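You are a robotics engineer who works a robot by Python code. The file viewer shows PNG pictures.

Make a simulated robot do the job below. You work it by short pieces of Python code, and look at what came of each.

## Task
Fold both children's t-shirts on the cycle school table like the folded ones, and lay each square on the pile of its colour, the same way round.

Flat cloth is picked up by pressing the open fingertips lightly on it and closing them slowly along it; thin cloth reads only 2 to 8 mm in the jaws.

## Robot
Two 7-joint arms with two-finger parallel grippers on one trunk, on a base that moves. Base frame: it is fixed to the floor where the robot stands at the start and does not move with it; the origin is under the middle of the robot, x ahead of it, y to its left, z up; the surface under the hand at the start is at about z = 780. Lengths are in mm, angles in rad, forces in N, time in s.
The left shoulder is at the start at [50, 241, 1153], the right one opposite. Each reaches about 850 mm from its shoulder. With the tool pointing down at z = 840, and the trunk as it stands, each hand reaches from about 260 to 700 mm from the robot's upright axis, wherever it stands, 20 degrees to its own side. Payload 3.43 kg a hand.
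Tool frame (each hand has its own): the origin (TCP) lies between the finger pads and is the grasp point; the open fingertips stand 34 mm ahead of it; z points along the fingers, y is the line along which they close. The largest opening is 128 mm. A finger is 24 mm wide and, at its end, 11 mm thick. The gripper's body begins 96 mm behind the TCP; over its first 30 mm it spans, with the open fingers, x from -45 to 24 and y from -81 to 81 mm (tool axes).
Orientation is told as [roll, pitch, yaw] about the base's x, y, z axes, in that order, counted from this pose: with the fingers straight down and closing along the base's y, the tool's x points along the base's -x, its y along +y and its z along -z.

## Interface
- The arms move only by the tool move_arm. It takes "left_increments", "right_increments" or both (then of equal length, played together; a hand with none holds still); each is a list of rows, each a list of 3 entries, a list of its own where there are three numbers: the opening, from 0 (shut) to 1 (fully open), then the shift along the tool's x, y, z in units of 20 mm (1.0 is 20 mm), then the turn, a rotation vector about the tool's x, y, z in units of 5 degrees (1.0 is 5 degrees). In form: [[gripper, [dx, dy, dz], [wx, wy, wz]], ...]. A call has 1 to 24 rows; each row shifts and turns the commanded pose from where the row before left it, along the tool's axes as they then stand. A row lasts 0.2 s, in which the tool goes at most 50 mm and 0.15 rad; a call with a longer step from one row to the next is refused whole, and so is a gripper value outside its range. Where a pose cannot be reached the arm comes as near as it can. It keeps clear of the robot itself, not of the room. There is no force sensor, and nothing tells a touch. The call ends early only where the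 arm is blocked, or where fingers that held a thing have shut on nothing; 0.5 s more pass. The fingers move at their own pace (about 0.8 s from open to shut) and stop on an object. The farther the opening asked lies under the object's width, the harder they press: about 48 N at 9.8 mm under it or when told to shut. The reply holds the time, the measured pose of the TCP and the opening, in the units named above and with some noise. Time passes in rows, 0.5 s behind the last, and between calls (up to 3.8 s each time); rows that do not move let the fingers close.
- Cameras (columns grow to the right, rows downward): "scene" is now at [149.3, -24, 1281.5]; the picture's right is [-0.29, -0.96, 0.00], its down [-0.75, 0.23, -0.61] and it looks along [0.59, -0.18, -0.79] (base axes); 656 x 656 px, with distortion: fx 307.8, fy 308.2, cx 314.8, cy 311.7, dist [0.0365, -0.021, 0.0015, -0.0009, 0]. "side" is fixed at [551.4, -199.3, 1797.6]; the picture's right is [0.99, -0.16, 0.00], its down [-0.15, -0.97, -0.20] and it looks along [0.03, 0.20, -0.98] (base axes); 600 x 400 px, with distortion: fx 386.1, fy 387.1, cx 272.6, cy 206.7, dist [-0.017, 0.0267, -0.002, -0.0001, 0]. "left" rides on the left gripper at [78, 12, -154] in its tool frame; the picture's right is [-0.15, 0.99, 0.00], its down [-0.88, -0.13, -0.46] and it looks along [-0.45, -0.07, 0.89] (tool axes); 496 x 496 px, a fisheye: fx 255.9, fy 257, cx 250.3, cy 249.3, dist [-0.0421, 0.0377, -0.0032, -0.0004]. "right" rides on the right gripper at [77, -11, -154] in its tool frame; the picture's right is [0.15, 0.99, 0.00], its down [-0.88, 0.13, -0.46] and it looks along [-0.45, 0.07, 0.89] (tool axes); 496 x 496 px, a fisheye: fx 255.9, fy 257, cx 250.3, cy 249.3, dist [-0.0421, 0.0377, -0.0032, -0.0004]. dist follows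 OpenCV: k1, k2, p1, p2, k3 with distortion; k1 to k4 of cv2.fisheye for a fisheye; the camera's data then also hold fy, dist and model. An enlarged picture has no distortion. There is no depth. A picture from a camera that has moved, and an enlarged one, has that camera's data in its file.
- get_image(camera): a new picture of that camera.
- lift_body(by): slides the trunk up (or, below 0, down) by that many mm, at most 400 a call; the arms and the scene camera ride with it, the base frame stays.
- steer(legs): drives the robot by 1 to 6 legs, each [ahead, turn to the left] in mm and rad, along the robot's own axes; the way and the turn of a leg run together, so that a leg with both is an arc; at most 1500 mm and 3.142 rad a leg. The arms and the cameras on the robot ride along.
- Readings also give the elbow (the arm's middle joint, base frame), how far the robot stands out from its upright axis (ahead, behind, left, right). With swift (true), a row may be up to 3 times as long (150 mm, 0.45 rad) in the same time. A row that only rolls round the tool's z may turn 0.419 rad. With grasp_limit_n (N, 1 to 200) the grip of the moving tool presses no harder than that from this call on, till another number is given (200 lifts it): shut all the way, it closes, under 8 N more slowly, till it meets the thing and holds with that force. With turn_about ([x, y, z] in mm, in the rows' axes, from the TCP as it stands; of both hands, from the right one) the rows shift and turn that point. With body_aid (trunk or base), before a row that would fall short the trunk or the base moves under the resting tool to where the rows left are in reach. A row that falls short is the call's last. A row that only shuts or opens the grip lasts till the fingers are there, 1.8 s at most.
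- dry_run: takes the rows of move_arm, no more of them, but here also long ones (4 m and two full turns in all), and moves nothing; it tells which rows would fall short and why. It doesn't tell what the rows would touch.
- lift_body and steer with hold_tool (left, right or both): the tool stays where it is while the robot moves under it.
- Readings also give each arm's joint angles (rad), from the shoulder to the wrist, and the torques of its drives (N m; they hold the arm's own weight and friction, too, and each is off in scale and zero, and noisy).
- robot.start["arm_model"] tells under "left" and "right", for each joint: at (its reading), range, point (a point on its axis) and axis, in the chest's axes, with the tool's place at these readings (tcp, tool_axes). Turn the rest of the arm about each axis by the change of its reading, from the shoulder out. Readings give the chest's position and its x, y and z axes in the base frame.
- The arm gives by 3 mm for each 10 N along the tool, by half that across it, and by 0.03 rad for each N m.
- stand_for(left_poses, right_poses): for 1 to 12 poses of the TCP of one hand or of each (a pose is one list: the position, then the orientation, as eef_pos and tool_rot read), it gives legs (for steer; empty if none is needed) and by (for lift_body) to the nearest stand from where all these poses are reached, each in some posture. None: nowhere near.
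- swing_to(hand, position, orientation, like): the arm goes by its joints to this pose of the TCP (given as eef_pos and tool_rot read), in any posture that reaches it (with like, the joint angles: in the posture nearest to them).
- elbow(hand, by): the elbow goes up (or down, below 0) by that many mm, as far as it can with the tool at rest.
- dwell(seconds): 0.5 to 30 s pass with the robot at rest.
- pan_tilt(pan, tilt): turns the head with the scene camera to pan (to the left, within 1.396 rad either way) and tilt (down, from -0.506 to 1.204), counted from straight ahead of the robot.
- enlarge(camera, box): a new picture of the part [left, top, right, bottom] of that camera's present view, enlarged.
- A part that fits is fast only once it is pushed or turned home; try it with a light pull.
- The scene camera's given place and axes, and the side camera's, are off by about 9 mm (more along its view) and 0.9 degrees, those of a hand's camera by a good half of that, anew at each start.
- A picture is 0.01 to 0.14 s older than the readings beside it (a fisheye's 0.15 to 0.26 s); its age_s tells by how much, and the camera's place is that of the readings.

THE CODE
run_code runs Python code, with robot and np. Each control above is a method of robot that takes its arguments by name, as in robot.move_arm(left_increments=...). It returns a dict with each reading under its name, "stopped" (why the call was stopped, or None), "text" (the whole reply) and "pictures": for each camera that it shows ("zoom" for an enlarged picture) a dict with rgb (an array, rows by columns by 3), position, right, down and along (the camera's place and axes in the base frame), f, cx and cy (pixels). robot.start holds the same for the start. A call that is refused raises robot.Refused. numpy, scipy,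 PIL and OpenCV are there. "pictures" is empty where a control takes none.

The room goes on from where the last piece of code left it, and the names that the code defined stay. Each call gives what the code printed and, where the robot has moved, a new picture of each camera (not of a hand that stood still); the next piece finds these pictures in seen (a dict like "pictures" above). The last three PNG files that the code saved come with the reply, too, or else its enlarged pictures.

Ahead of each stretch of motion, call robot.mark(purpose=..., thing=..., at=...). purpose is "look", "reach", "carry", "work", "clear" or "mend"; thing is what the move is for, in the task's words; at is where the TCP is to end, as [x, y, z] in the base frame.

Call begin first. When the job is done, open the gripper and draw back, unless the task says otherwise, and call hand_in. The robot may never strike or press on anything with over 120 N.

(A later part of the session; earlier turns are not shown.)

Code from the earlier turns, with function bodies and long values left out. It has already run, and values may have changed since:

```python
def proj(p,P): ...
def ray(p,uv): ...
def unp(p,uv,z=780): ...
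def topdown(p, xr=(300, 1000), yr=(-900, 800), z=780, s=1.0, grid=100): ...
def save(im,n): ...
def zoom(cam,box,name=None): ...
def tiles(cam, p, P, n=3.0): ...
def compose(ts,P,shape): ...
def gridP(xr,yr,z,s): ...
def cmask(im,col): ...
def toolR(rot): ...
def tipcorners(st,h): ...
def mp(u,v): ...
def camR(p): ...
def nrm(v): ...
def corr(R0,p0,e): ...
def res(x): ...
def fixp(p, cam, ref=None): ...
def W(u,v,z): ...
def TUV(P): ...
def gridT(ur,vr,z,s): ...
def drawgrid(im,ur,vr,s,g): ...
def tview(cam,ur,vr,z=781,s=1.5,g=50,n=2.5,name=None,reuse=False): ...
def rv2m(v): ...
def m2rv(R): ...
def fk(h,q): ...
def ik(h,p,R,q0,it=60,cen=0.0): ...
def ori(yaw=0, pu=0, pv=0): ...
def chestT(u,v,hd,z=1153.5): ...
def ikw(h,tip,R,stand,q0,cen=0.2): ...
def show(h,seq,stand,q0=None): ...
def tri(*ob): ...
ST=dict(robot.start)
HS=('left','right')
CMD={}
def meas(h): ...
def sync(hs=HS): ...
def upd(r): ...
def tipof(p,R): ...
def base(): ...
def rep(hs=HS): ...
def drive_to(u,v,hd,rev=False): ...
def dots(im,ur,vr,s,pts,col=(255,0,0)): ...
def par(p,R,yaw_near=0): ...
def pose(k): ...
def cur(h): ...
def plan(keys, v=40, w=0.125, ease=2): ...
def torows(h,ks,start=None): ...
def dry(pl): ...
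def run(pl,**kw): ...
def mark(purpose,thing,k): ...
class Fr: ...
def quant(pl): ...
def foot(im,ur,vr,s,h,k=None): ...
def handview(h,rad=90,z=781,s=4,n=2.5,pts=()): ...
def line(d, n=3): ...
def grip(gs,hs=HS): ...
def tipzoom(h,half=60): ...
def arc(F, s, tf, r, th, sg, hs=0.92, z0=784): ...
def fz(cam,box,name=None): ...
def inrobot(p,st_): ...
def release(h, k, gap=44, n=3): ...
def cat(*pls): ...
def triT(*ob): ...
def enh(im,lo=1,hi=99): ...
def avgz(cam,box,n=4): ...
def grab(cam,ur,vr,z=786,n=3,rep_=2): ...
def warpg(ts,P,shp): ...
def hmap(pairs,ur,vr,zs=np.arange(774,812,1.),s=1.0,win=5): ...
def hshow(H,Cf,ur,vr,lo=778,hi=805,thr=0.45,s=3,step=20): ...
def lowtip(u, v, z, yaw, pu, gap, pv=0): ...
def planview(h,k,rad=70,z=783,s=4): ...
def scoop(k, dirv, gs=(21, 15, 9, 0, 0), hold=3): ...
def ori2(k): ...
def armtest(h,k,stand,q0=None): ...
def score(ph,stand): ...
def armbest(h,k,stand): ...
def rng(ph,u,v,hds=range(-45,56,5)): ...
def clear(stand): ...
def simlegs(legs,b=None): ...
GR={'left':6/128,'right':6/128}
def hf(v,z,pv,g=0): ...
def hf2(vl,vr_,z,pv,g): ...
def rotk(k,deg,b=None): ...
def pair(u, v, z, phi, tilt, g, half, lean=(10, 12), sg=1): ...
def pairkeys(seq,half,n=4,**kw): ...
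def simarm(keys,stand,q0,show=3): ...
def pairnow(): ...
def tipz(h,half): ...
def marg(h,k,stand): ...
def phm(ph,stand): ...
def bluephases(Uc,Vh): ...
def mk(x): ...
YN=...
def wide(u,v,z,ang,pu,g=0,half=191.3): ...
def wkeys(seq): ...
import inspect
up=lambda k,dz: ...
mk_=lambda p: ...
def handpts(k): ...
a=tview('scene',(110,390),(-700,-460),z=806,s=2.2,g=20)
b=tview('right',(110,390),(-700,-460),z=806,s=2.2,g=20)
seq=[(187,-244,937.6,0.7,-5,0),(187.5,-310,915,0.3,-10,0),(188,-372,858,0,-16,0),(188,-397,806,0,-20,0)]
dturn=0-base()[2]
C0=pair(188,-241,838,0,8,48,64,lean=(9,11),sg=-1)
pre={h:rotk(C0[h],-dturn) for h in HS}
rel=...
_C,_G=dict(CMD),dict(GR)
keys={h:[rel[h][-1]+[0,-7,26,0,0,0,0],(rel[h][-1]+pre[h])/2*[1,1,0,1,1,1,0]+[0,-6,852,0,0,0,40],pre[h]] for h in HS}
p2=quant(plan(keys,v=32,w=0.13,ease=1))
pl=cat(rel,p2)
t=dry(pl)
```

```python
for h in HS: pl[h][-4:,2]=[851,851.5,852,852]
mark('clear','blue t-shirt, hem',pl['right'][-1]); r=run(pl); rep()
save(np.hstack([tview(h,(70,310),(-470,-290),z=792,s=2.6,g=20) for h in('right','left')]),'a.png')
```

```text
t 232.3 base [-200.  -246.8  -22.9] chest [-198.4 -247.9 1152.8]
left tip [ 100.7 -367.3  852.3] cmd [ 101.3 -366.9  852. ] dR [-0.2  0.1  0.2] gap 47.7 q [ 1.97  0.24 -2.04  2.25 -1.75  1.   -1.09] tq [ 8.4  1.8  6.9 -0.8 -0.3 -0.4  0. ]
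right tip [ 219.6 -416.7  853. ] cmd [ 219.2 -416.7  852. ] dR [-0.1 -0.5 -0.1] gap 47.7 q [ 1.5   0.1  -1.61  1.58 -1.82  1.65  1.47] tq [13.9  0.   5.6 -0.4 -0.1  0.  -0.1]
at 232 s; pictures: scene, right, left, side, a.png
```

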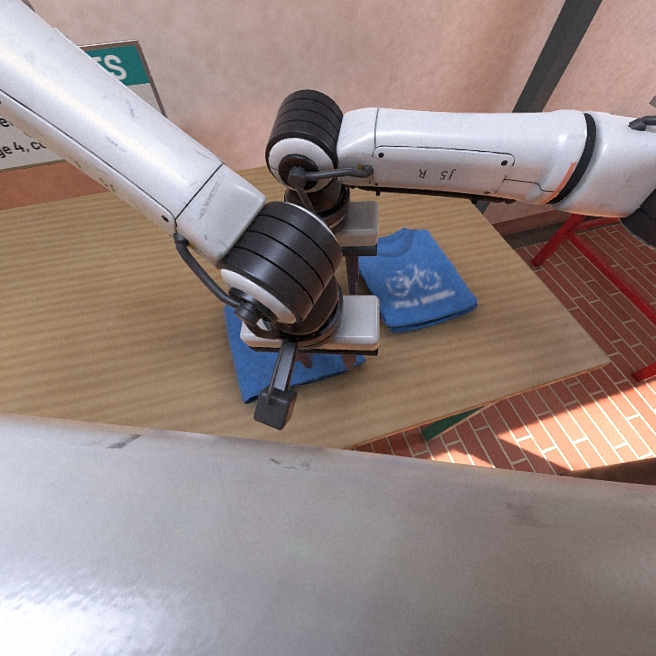

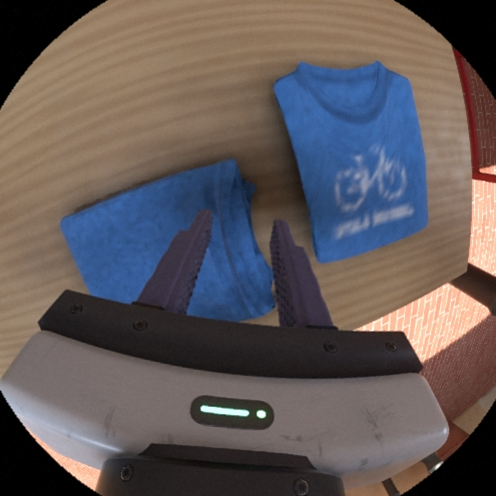

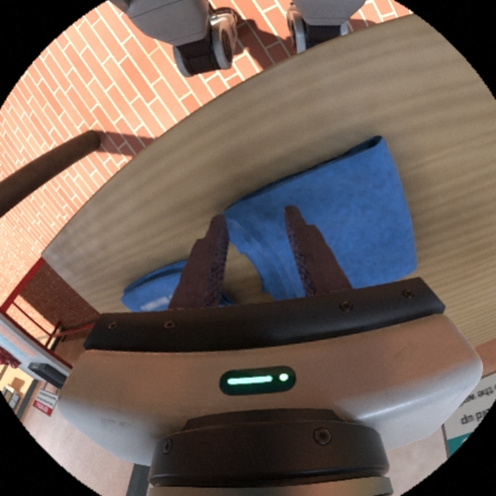

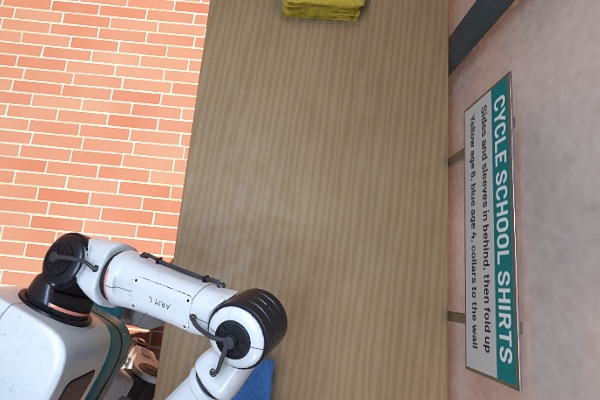

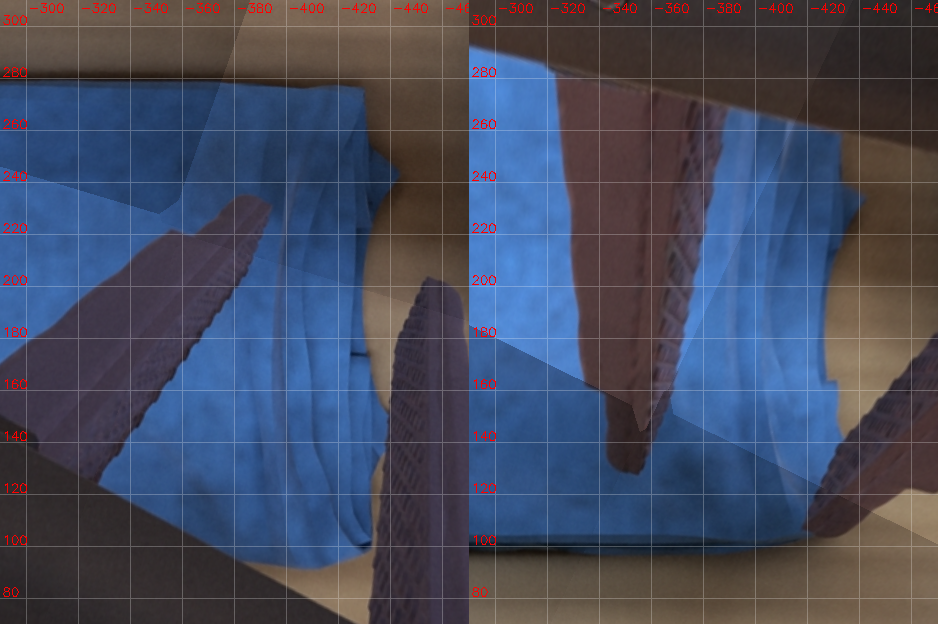

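```python
mark('reach','blue t-shirt, fold end',C0['right'])
upd(robot.steer(legs=[[0,float(np.radians(dturn+0.4))]])); sync(); rep()
print({h:cur(h).round(1) for h in HS})
save(np.hstack([handview('left',70,z=792),handview('right',70,z=792)]),'a.png')
tview('scene',(70,310),(-480,-180),z=795,s=2.5,g=20,name='b.png');
```

```text
t 234.0 base [-199.  -249.5    0.9] chest [-198.4 -248.  1152.8]
left tip [ 123.6 -236.5  852.1] cmd [ 123.6 -236.5  852.1] dR [0. 0. 0.] gap 47.7 q [ 1.97  0.24 -2.04  2.25 -1.75  1.   -1.09] tq [ 8.3  0.8  7.  -1.2 -0.2 -0.1  0. ]
right tip [ 252.5 -235.1  852.7] cmd [ 252.5 -235.1  852.7] dR [0. 0. 0.] gap 47.7 q [ 1.5   0.11 -1.61  1.58 -1.81  1.65  1.47] tq [14.1  0.5  6.  -0.2 -0.2  0.1 -0.1]
{'left': array([ 123.6, -236.5,  852.1,    1.8,   11.1,   -7.9,   48. ]), 'right': array([ 252.5, -235.1,  852.7, -178.6,    9.5,   -7.7,   48. ])}
at 234 s; pictures: scene, right, left, side, a.png, b.png
```

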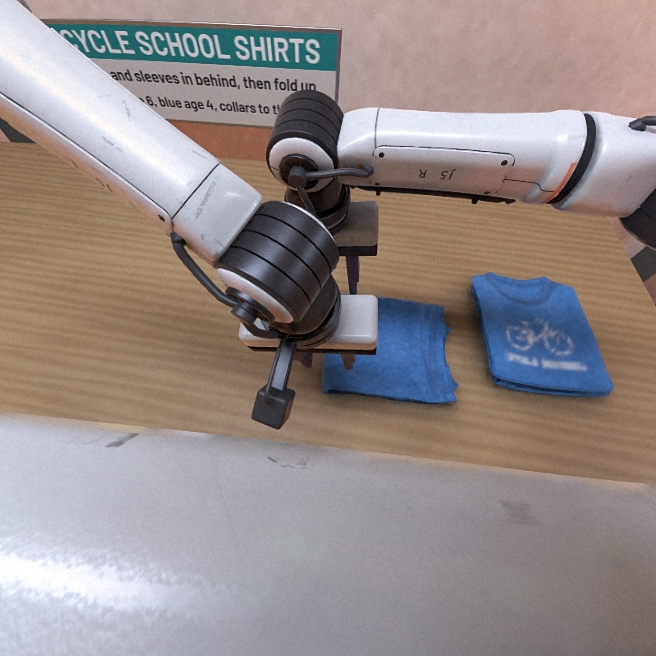

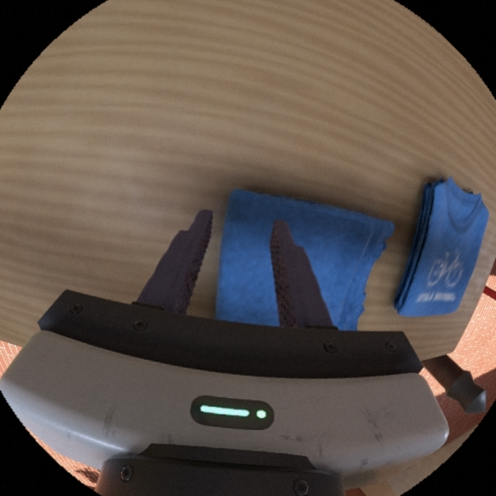

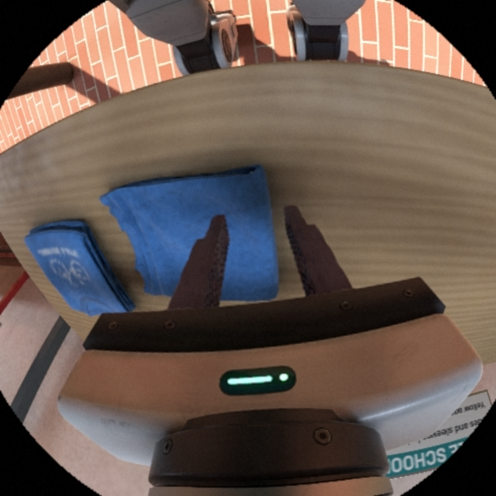

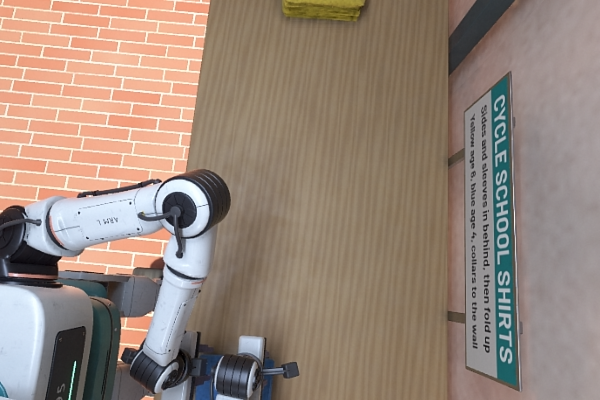

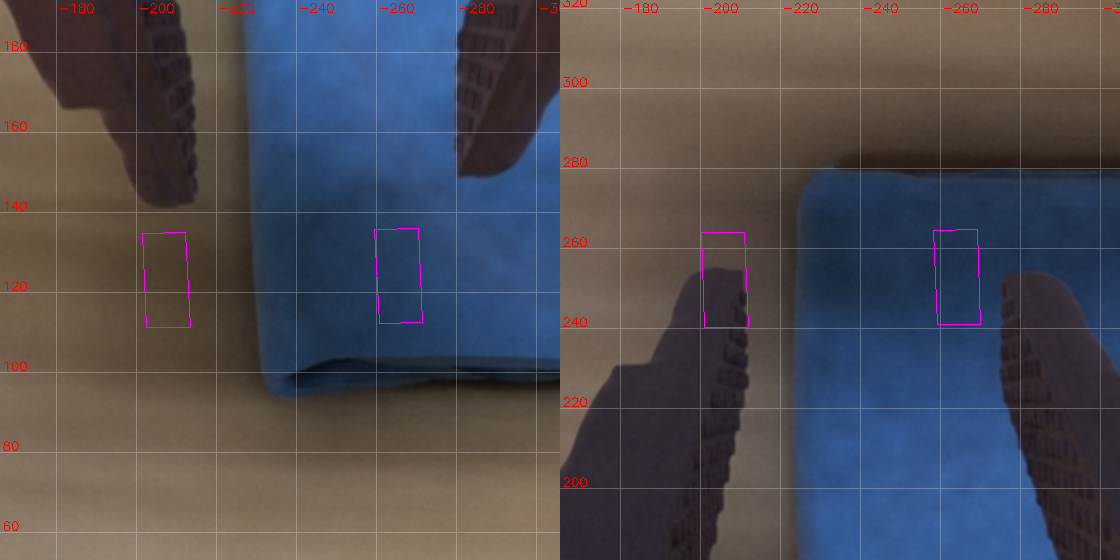

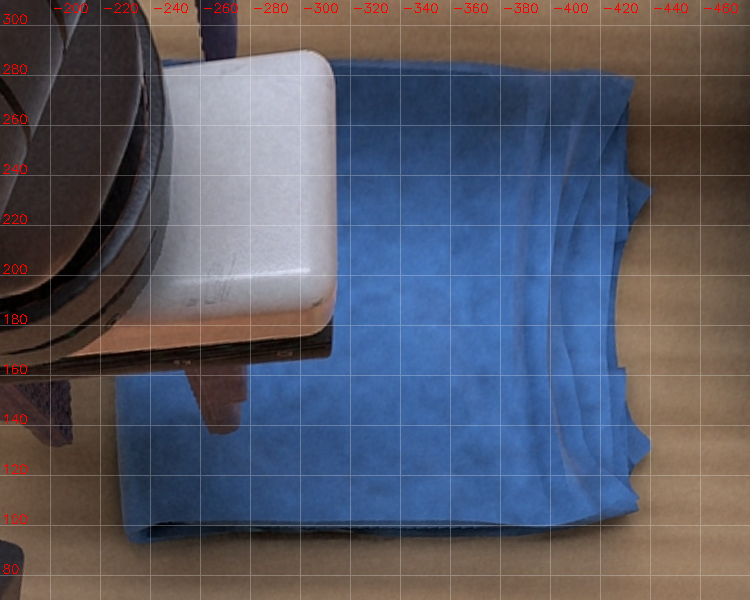

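```python
fz('scene',[375,295,485,410],'a.png')
p=robot.get_image(camera='left')['pictures']['left']; c=proj(fixp(p,'left'),W(150,-400,795))[0]
a=zoom('left',[c[0]-50,c[1]-50,c[0]+50,c[1]+50])['rgb']
p=robot.get_image(camera='right')['pictures']['right']; c=proj(fixp(p,'right'),W(220,-400,795))[0]
b=zoom('right',[c[0]-55,c[1]-55,c[0]+55,c[1]+55])['rgb']
save(np.hstack([a,b]),'b.png')
```

```text
at 234 s; pictures: a.png, b.png
```

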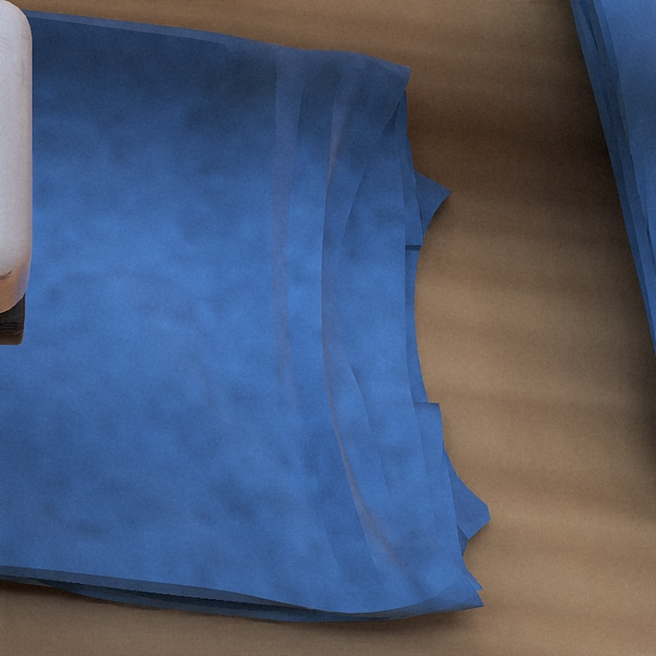

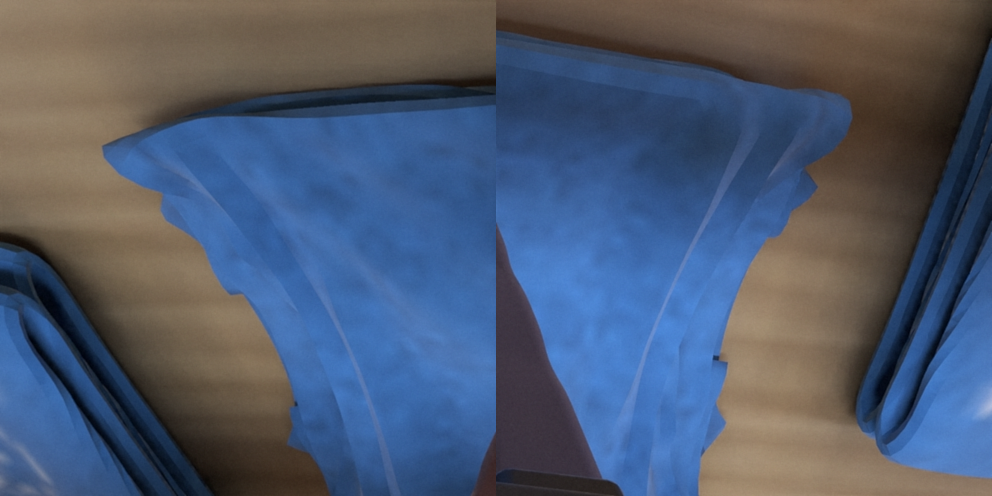

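```python
C1=pair(188,-246.3,785.3,2.2,8,48,64,lean=(9,11),sg=-1); print({h:C1[h].round(1) for h in HS})
pl=plan({h:[up(C1[h],32),C1[h]] for h in HS},v=18,ease=1); t=dry(pl)
if 'every row' in t:
    mark('reach','blue t-shirt, fold end',C1['right']); run(pl); rep()
    save(np.hstack([tipzoom('left',65),tipzoom('right',65)]),'a.png')
```

```text
{'left': array([ 124. , -248.8,  785.3,    3. ,   11.3,   -7.5,   48. ]), 'right': array([ 252. , -243.8,  785.3, -177.2,    9.3,   -7.6,   48. ])}
DRY 5 rows: every row is in reach
t 235.4 base [-199.1 -249.5    0.9] chest [-198.9 -247.9 1153.1]
left tip [ 124.1 -249.   787. ] cmd [ 124.  -248.8  785.3] dR [-0.3 -0.  -0.3] gap 47.5 q [ 1.8   0.14 -2.14  2.16 -1.96  0.97 -0.96] tq [ 8.1  1.5  4.5  0.7  0.3 -0.   0. ]
right tip [ 251.6 -243.7  786.5] cmd [ 252.  -243.8  785.3] dR [ 0.   0.1 -0.1] gap 47.7 q [ 1.4   0.12 -1.7   1.56 -1.91  1.54  1.44] tq [12.3 -1.2  5.  -0.3 -0.1 -0.1  0. ]
at 236 s; pictures: scene, right, left, side, a.png
```

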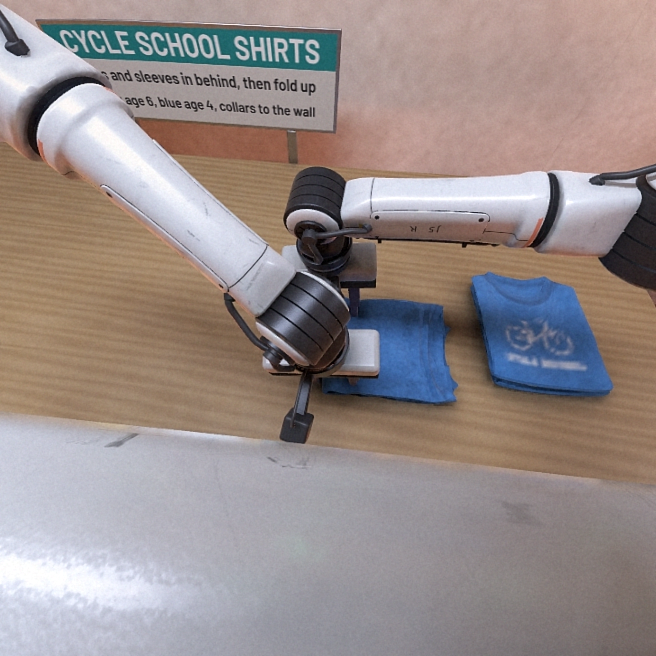

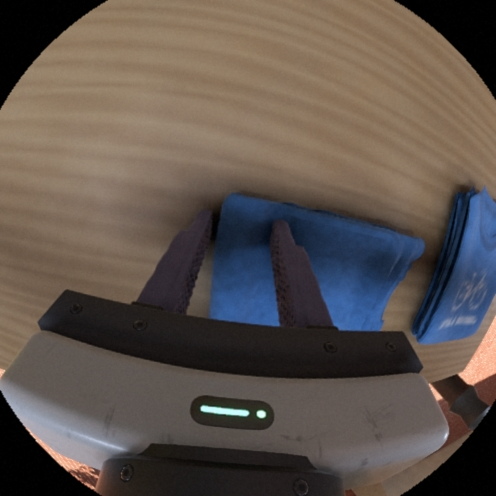

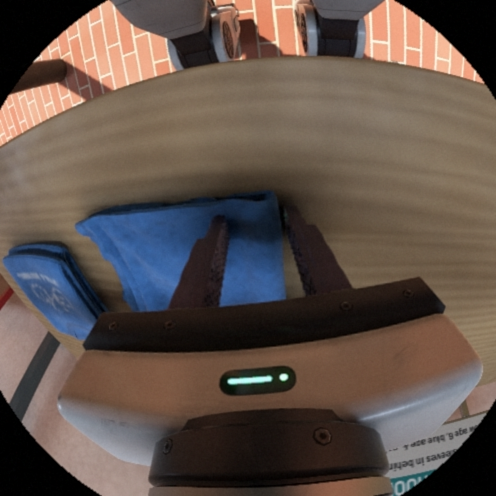

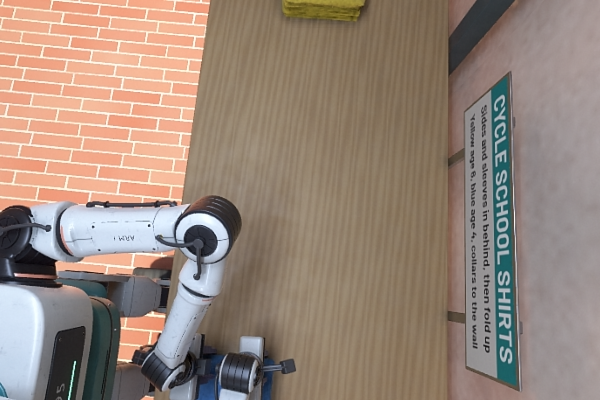

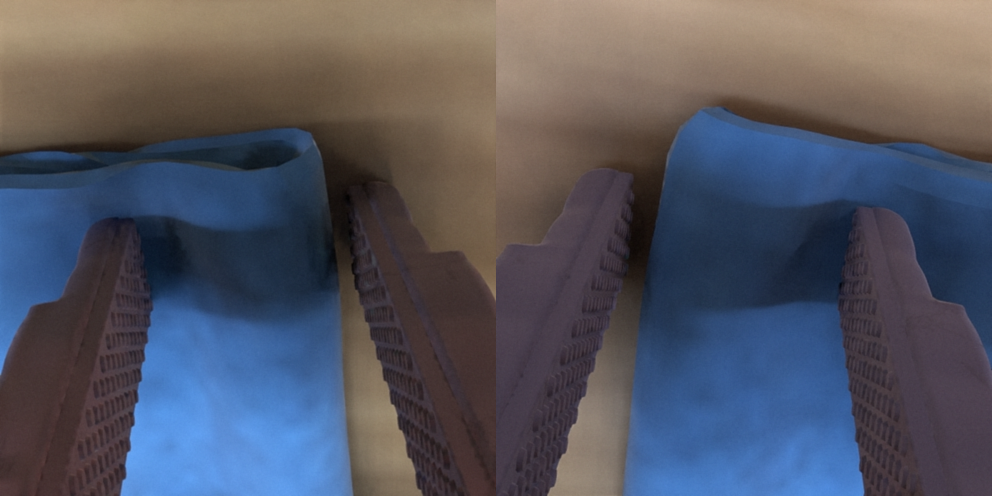

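```python
mark('reach','blue t-shirt, fold end',C1['right'])
pl={h:scoop(cur(h),(-0.04,1),gs=(42,36,30,24,17,9,0,0),hold=10) for h in HS}
r=run(pl); rep()
save(np.hstack([tipzoom('left',65),tipzoom('right',65)]),'a.png')
```

```text
t 237.4 base [-199.  -249.5    0.9] chest [-199.2 -247.3 1153.9]
left tip [ 125.8 -267.   788.2] cmd [ 124.8 -267.8  785.3] dR [-0.3 -0.3  0. ] gap 8.6 q [ 1.8   0.08 -2.13  2.11 -1.93  0.97 -0.96] tq [ 6.1  0.2  4.7  0.3  0.2 -1.1  0.1]
right tip [ 252.2 -260.3  788.7] cmd [ 252.7 -262.8  785.3] dR [0.  0.1 0.3] gap 7.8 q [ 1.4   0.18 -1.7   1.61 -1.92  1.54  1.43] tq [10.5  0.7  3.  -1.3 -0.3  0.2  0. ]
at 238 s; pictures: scene, right, left, side, a.png
```

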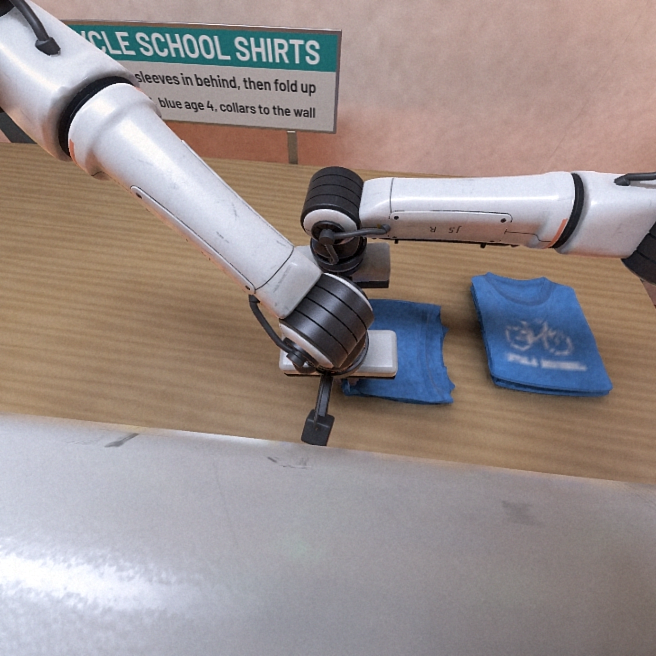

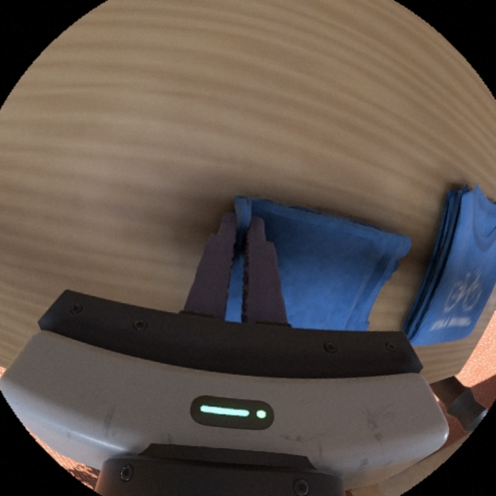

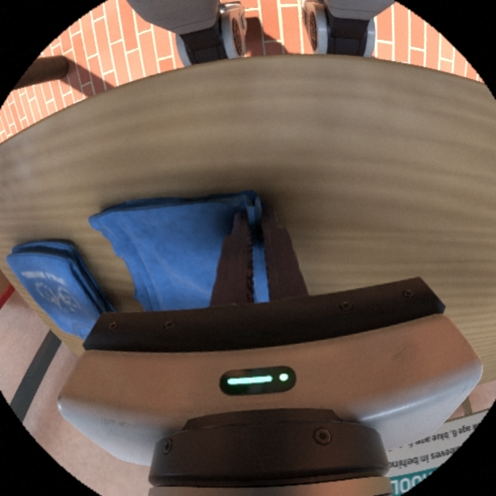

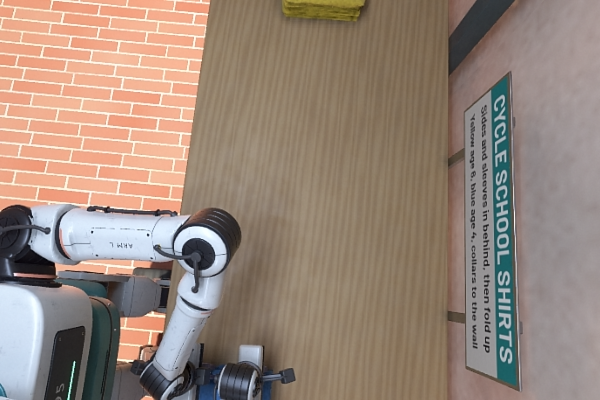

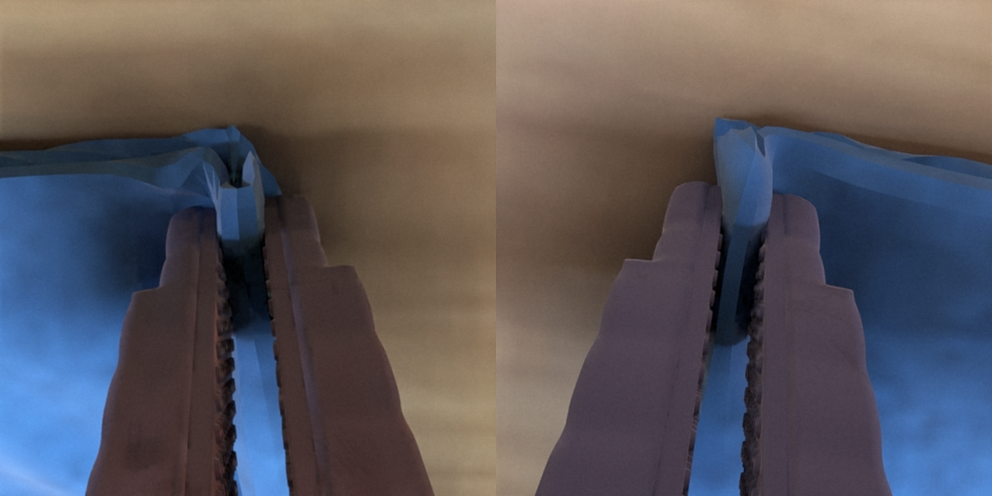

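```python
ch=TUV(ST['chest position']); LE=(9,11)
lay=[(385,-578,1012,-90,-35,0),(385,-578,975,-90,-45,0),(345,-578,940,-90,-52,0),(270,-578,890,-90,-52,0),(210,-578,850,-90,-48,0),(176,-578,836,-90,-43,0)]
for hd in(-30,-33,-36,-38):
    print(hd,'clear %.0f'%clear((-199,-249,hd)),[[round(float(marg(h,pair(*k,64,lean=LE,sg=-1)[h][:6],(ch[0],ch[1],hd))),2) for h in HS] for k in lay])
for k in lay:
    p=pair(*k,64,lean=LE,sg=-1); print({h:p[h].round(0) for h in HS},'lowest body z %.0f'%min(TUV(handpts(p[h]))[:,2].min() for h in HS))
```

```text
-30 clear 73 [[-0.06, 0.39], [0.18, 0.51], [0.32, 0.34], [0.16, 0.14], [0.07, 0.09], [0.05, 0.15]]
-33 clear 69 [[-0.03, 0.35], [0.21, 0.48], [0.38, 0.36], [0.21, 0.15], [0.11, 0.11], [0.1, 0.18]]
-36 clear 65 [[-0.0, 0.31], [0.24, 0.44], [0.46, 0.38], [0.28, 0.17], [0.17, 0.13], [0.15, 0.2]]
-38 clear 61 [[0.02, 0.27], [0.26, 0.41], [0.5, 0.4], [0.31, 0.19], [0.2, 0.14], [0.18, 0.21]]
{'left': array([ 385., -514., 1012.,  -93.,   35.,  -12.,    0.]), 'right': array([ 385., -642., 1012., -273.,   35.,  -10.,    0.])} lowest body z 1065
{'left': array([ 385., -514.,  975.,  -95.,   44.,  -12.,    0.]), 'right': array([ 385., -642.,  975., -274.,   45.,  -10.,    0.])} lowest body z 1004
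{'left': array([ 345., -514.,  940.,  -95.,   51.,  -13.,    0.]), 'right': array([ 345., -642.,  940., -274.,   52.,  -10.,    0.])} lowest body z 951
{'left': array([ 270., -514.,  890.,  -95.,   51.,  -13.,    0.]), 'right': array([ 270., -642.,  890., -274.,   52.,  -10.,    0.])} lowest body z 901
{'left': array([ 210., -514.,  850.,  -95.,   47.,  -12.,    0.]), 'right': array([ 210., -642.,  850., -274.,   48.,  -10.,    0.])} lowest body z 871
{'left': array([ 176., -514.,  836.,  -94.,   42.,  -12.,    0.]), 'right': array([ 176., -642.,  836., -274.,   43.,  -10.,    0.])} lowest body z 870
at 238 s; pictures: none, as the robot has not moved
```

```python
seq=[(188.7,-265.3,785.3,2.2,8,0),(189,-270,825,2,5,0),(192,-287,890,0,0,0),(205,-293,965,-5,-8,0),(290,-255,1010,-25,-22,0),(419,-173,1016,-48,-36,0)]
keys=pairkeys(seq,64,n=2,lean=LE,sg=-1); pl=plan(keys,v=30,w=0.11,ease=2); t=dry(pl)
q=simarm(pl,(ch[0],ch[1],0.9),{h:ST[h+'_joint angles'] for h in HS},show=4)
```

```text
DRY 19 rows: every row is in reach
left [ 127. -283.  868.    1.   11.   -2.] e 0 [ 1.82  0.07 -1.83  2.04 -1.64  1.29 -1.16]
left [ 148. -284.  975.   -8.   12.    8.] e 0 [ 2.06 -0.03 -1.69  1.81 -1.3   1.53 -1.52]
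left [ 237. -225. 1010.  -28.   20.   15.] e 0 [ 2.14  0.06 -1.8   1.72 -1.38  1.58 -2.08]
left [ 330. -159. 1015.  -45.   30.   16.] e 0 [ 2.12  0.22 -1.91  1.73 -1.63  1.5  -2.49]
right [ 254. -281.  868. -179.    9.   -2.] e 0 [ 1.63  0.33 -1.7   1.77 -1.7   1.46  1.44]
right [ 275. -298.  975. -188.   10.    9.] e 0 [ 1.82  0.52 -1.6   1.8  -1.47  1.42  1.44]
right [ 352. -281. 1010. -208.   18.   16.] e 0 [ 1.82  0.51 -1.58  1.63 -1.52  1.28  1.64]
right [ 426. -244. 1015. -224.   28.   18.] e 0 [ 1.78  0.38 -1.59  1.45 -1.7   1.15  1.91]
at 242 s; pictures: scene, side
```

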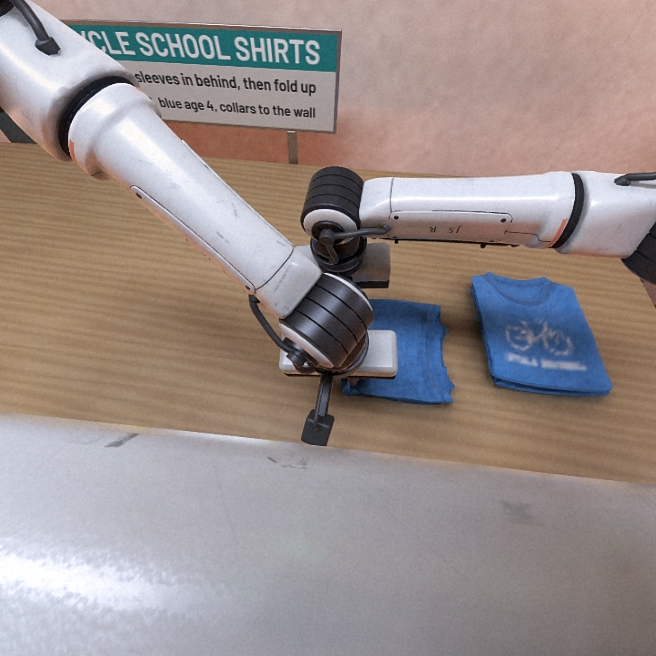

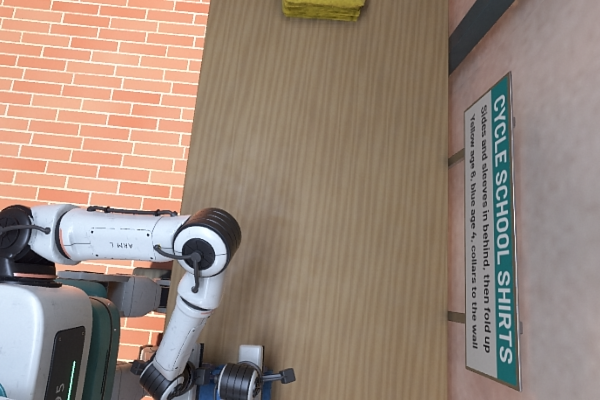

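```python
mark('carry','blue t-shirt',pair(176,-578,836,-90,-43,0,64,lean=LE,sg=-1)['right'])
r=run(pl); YN.update(left=-50,right=-230); rep()
p=robot.get_image(camera='scene')['pictures']['scene']; c=proj(fixp(p,'scene'),W(419,-173,930))[0]
fz('scene',[c[0]-90,c[1]-90,c[0]+90,c[1]+90],'a.png');
```

```text
t 246.5 base [-199.  -249.5    0.9] chest [-198.2 -247.7 1152.6]
left tip [ 376.2 -125.3 1015.7] cmd [ 376.2 -125.4 1016. ] dR [-0.1 -0.2  0.1] gap 8.0 q [ 2.12  0.31 -1.99  1.72 -1.74  1.39 -2.66] tq [11.2  1.4  7.6 -2.7 -0.9  0.2 -0.1]
right tip [ 462.  -220.3 1015.7] cmd [ 461.8 -220.6 1016. ] dR [-0.   0.  -0.1] gap 7.0 q [ 1.6   0.26 -1.36  1.32 -1.97  1.26  1.99] tq [17.2  0.6  5.7 -0.2 -0.4 -0.6  0. ]
at 247 s; pictures: scene, right, left, side, a.png
```

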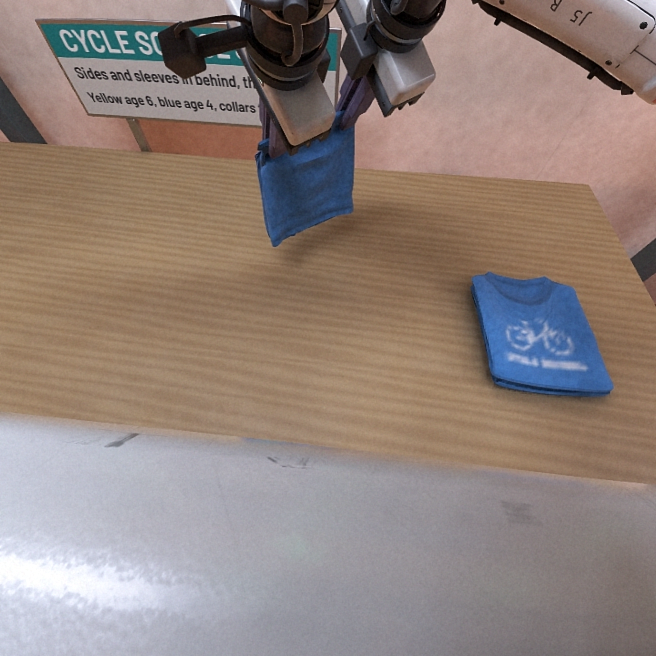

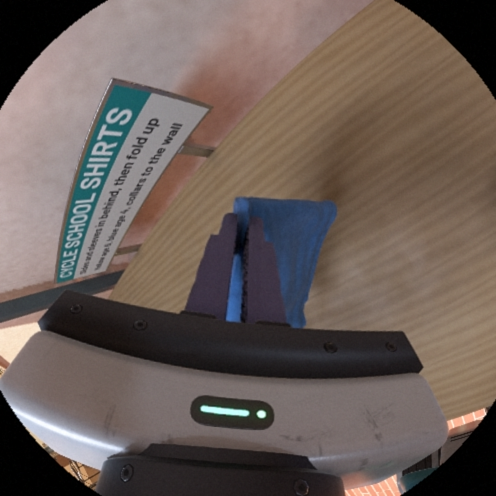

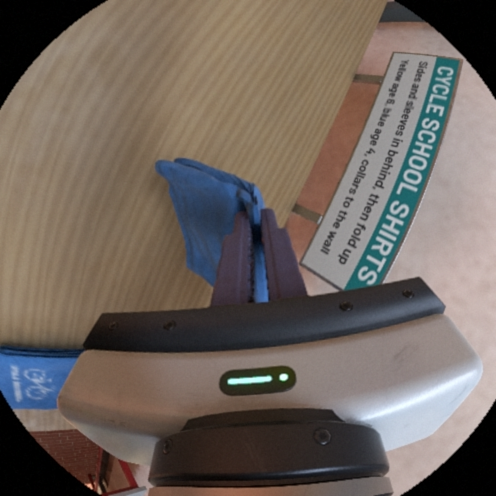

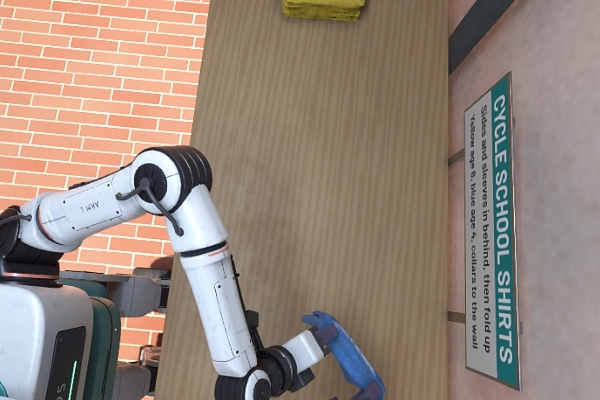

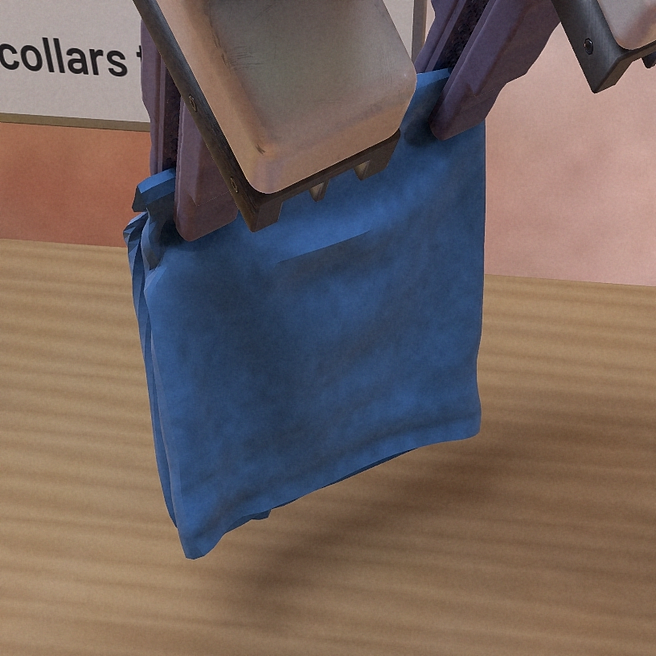

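```python
p=robot.get_image(camera='scene')['pictures']['scene']; p=fixp(p,'scene')
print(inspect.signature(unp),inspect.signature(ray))
nrm=np.array([np.sin(np.radians(48)),np.cos(np.radians(48))])
lows=[]
for px in[(275,246),(353,212)]:
    for z in range(800,900,5):
        q=TUV(np.array(unp(p,px,z)).reshape(-1)[:3]); d=(q[:2]-[419,-173])@nrm
        if d<8: print(px,z,q.round(0),round(d)); lows.append(z); break
print(simlegs([[0,np.radians(-37)]]))
```

```text
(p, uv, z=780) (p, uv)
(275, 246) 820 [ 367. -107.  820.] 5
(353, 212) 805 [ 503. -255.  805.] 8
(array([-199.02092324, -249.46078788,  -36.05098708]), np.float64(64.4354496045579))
at 247 s; pictures: none, as the robot has not moved
```

```python
ps=fz('scene',[250,180,370,270]); 
pL=fz('left',[130,130,230,230]); pR=fz('right',[270,170,370,270])
save(ps['rgb'],'a.png'); save(np.hstack([pL['rgb'],pR['rgb']]),'b.png'); print(ps['rgb'].shape,pL['rgb'].shape)
```

```text
(656, 656, 3) (496, 496, 3)
at 247 s; pictures: a.png, b.png
```

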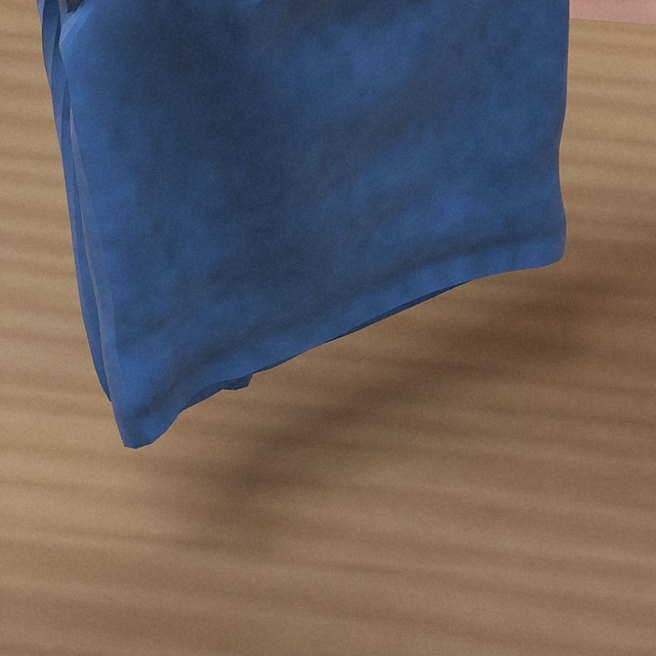

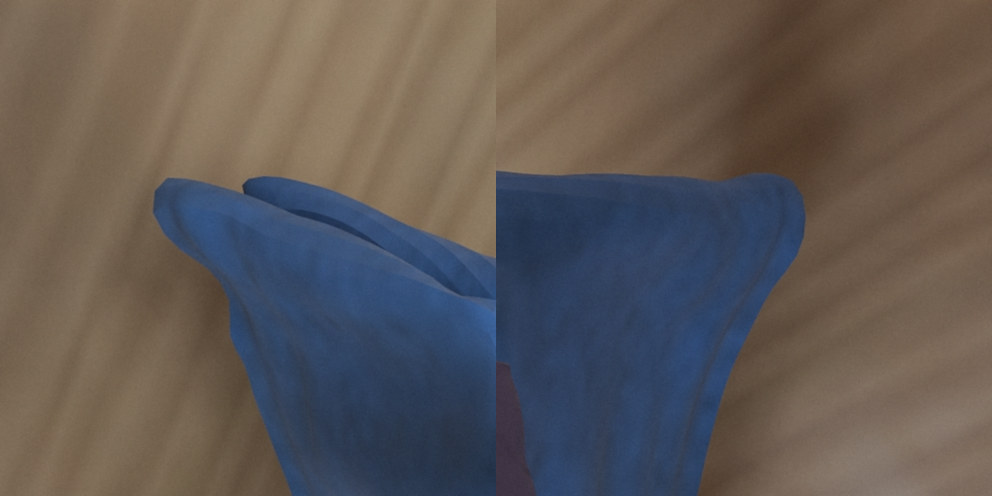

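```python
print(triT((ps,(128,446)),(pL,(158,190))))
print(triT((ps,(564,256)),(pR,(296,188))))
print(triT((ps,(110,400)),(pL,(245,185))))
```

```text
(array([ 335., -116.,  853.]), [np.float64(1.9), np.float64(1.9)])
(array([ 461., -252.,  841.]), [np.float64(2.2), np.float64(2.2)])
(array([ 359., -104.,  849.]), [np.float64(1.7), np.float64(1.7)])
at 247 s; pictures: none, as the robot has not moved
```

```python
mark('carry','blue t-shirt',pair(176,-578,836,-90,-43,0,64,lean=LE,sg=-1)['right'])
upd(robot.steer(legs=[[0,float(np.radians(-36.5))]])); YN.update(left=-88,right=-268); sync(); rep()
print({h:cur(h).round(1) for h in HS})
tview('scene',(110,390),(-700,-460),z=806,s=2.2,g=20,name='a.png');
```

```text
t 249.9 base [-200.2 -247.5  -36.1] chest [-198.3 -247.7 1152.6]
left tip [ 334.5 -494.8 1016.1] cmd [ 334.5 -494.8 1016.1] dR [0. 0. 0.] gap 7.8 q [ 2.12  0.31 -1.98  1.72 -1.74  1.39 -2.67] tq [10.9  0.7  7.5 -3.4 -0.8  0.1 -0. ]
right tip [ 345.4 -622.  1015.5] cmd [ 345.4 -622.  1015.5] dR [0. 0. 0.] gap 7.0 q [ 1.6   0.26 -1.36  1.32 -1.97  1.26  1.99] tq [16.9 -0.   5.9 -0.2 -0.3 -0.4  0.1]
{'left': array([ 334.5, -494.8, 1016.1,  -88.6,   36.5,   -8.6,    0. ]), 'right': array([ 345.4, -622. , 1015.5, -267.8,   36.4,   -6.4,    0. ])}
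at 250 s; pictures: scene, right, left, side, a.png
```

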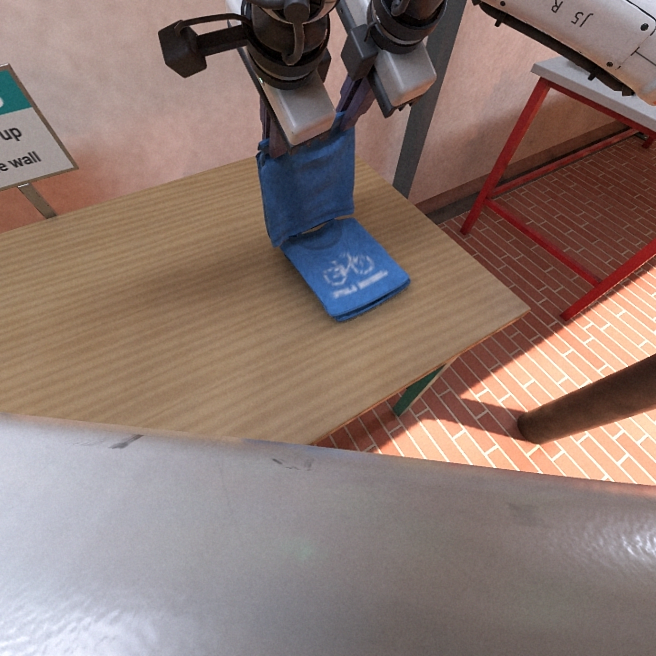

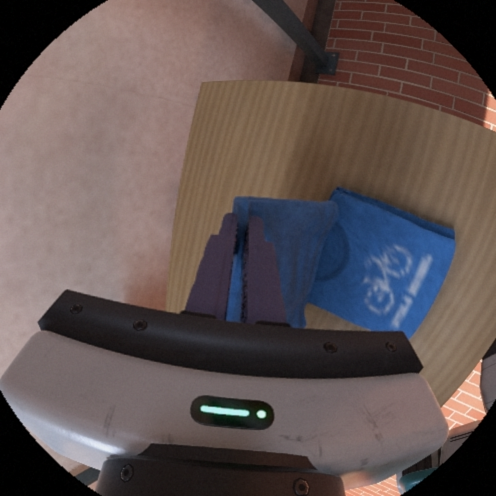

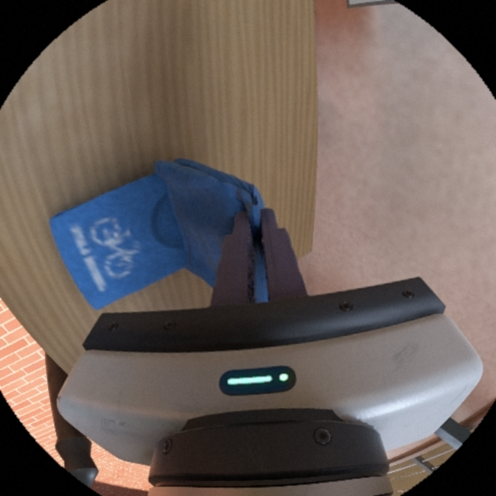

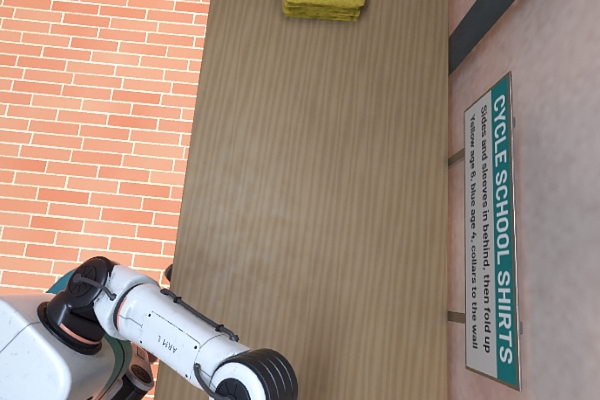

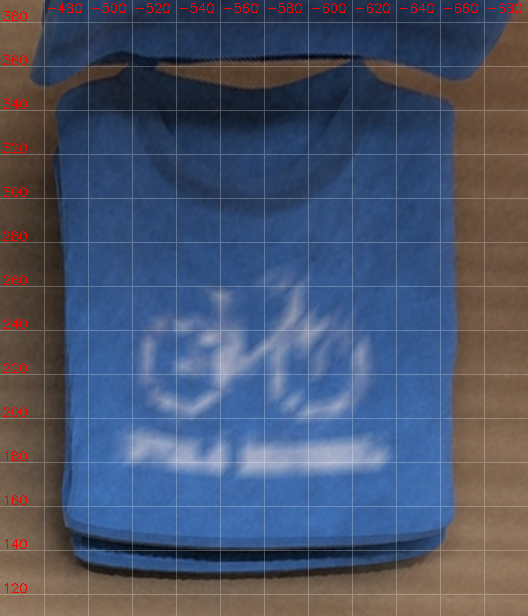

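```python
seq=[(340,-558.4,1015.8,-85.1,-36,0),(382,-567,1004,-88,-42,0),(401,-571,974,-90,-48,0),(365,-572,961,-90,-51,0),(310,-573.5,932,-90,-52,0),(255,-575,887,-90,-51,0),(216,-576,853,-90,-48,0),(189,-577,839,-90,-44,0)]
keys=pairkeys(seq,64,n=2,lean=LE,sg=-1); pl=plan(keys,v=22,w=0.11,ease=2); t=dry(pl)
ch=TUV(ST['chest position']); q=simarm(pl,(ch[0],ch[1],base()[2]),{h:ST[h+'_joint angles'] for h in HS},show=3)
```

```text
DRY 18 rows: every row is in reach
left [ 375. -502. 1007.  -92.   41.  -10.] e 0 [ 2.06  0.33 -2.02  1.68 -1.88  1.34 -2.73]
left [ 384. -508.  966.  -95.   49.  -13.] e 0 [ 2.    0.26 -2.14  1.75 -2.12  1.33 -2.55]
left [ 326. -509.  941.  -95.   51.  -13.] e 0 [ 1.97  0.14 -2.15  1.84 -2.14  1.44 -2.36]
left [ 274. -510.  904.  -95.   51.  -13.] e 0 [ 1.91  0.01 -2.17  1.87 -2.14  1.51 -2.2 ]
left [ 226. -512.  861.  -95.   48.  -12.] e 0 [ 1.81 -0.09 -2.17  1.85 -2.14  1.54 -2.09]
left [ 189. -513.  839.  -94.   43.  -12.] e 0 [ 1.76 -0.12 -2.13  1.85 -2.11  1.53 -2.06]
right [ 381. -630. 1007. -271.   41.   -8.] e 0 [ 1.61  0.21 -1.45  1.23 -2.01  1.1   2.06]
right [ 384. -636.  966. -274.   50.  -10.] e 0 [ 1.49  0.3  -1.5   1.39 -2.29  0.94  2.31]
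right [ 326. -637.  941. -274.   51.  -10.] e 0 [ 1.33  0.48 -1.41  1.69 -2.47  1.01  2.38]
right [ 274. -638.  904. -274.   51.  -10.] e 0 [ 1.11  0.59 -1.29  1.87 -2.61  1.06  2.36]
right [ 226. -640.  861. -274.   49.  -10.] e 0 [ 0.91  0.67 -1.18  1.98 -2.69  1.09  2.3 ]
right [ 189. -641.  839. -274.   44.  -10.] e 0 [ 0.82  0.72 -1.12  2.05 -2.65  1.17  2.23]
at 251 s; pictures: scene, side
```

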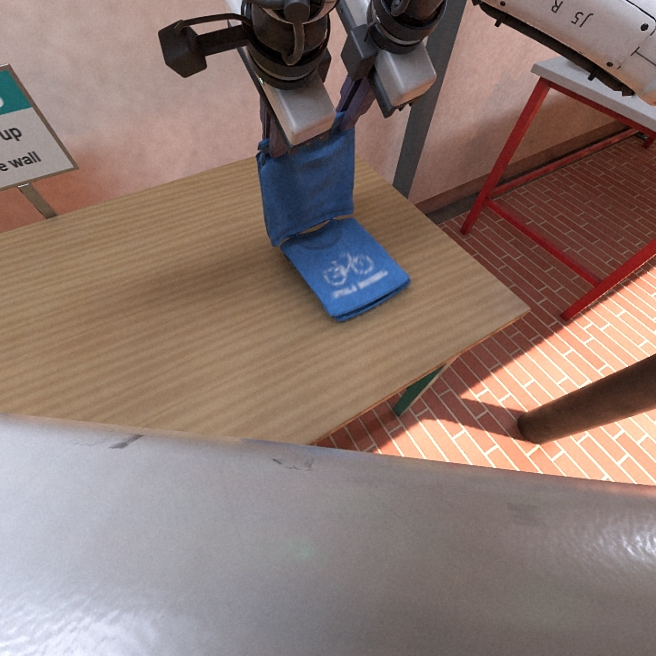

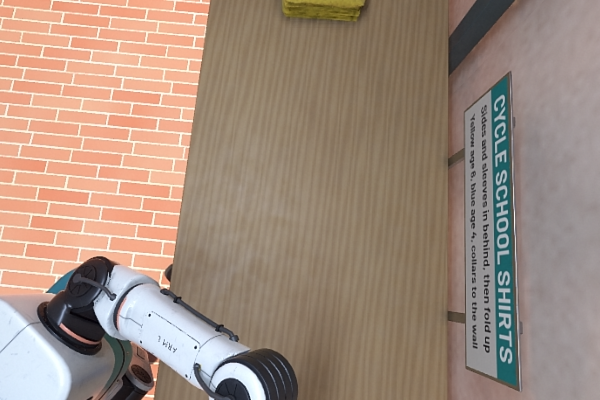

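```python
keys=pairkeys(seq[:3],64,n=2,lean=LE,sg=-1); pl=plan(keys,v=22,w=0.11,ease=1)
mark('carry','blue t-shirt',pair(176,-578,836,-90,-43,0,64,lean=LE,sg=-1)['right'])
r=run(pl); rep()
fz('scene',[245,130,425,330],'a.png')
tview('scene',(110,430),(-700,-460),z=806,s=2.2,g=20,name='b.png');
```

```text
t 252.0 base [-200.2 -247.5  -36.1] chest [-198.3 -247.7 1152.7]
left tip [ 400.8 -507.3  974.3] cmd [ 401. -507.  974.] dR [-0.3  0.1  0.1] gap 7.8 q [ 2.02  0.3  -2.14  1.7  -2.07  1.27 -2.63] tq [11.3  1.5  7.3 -2.9 -0.8  0.3 -0.1]
right tip [ 400.9 -635.1  974.1] cmd [ 401. -635.  974.] dR [-0.2  0.2 -0.3] gap 7.0 q [ 1.47  0.21 -1.41  1.26 -2.25  1.    2.18] tq [16.8 -0.2  6.  -0.2 -0.4 -0.7 -0.1]
at 253 s; pictures: scene, right, left, side, a.png, b.png
```

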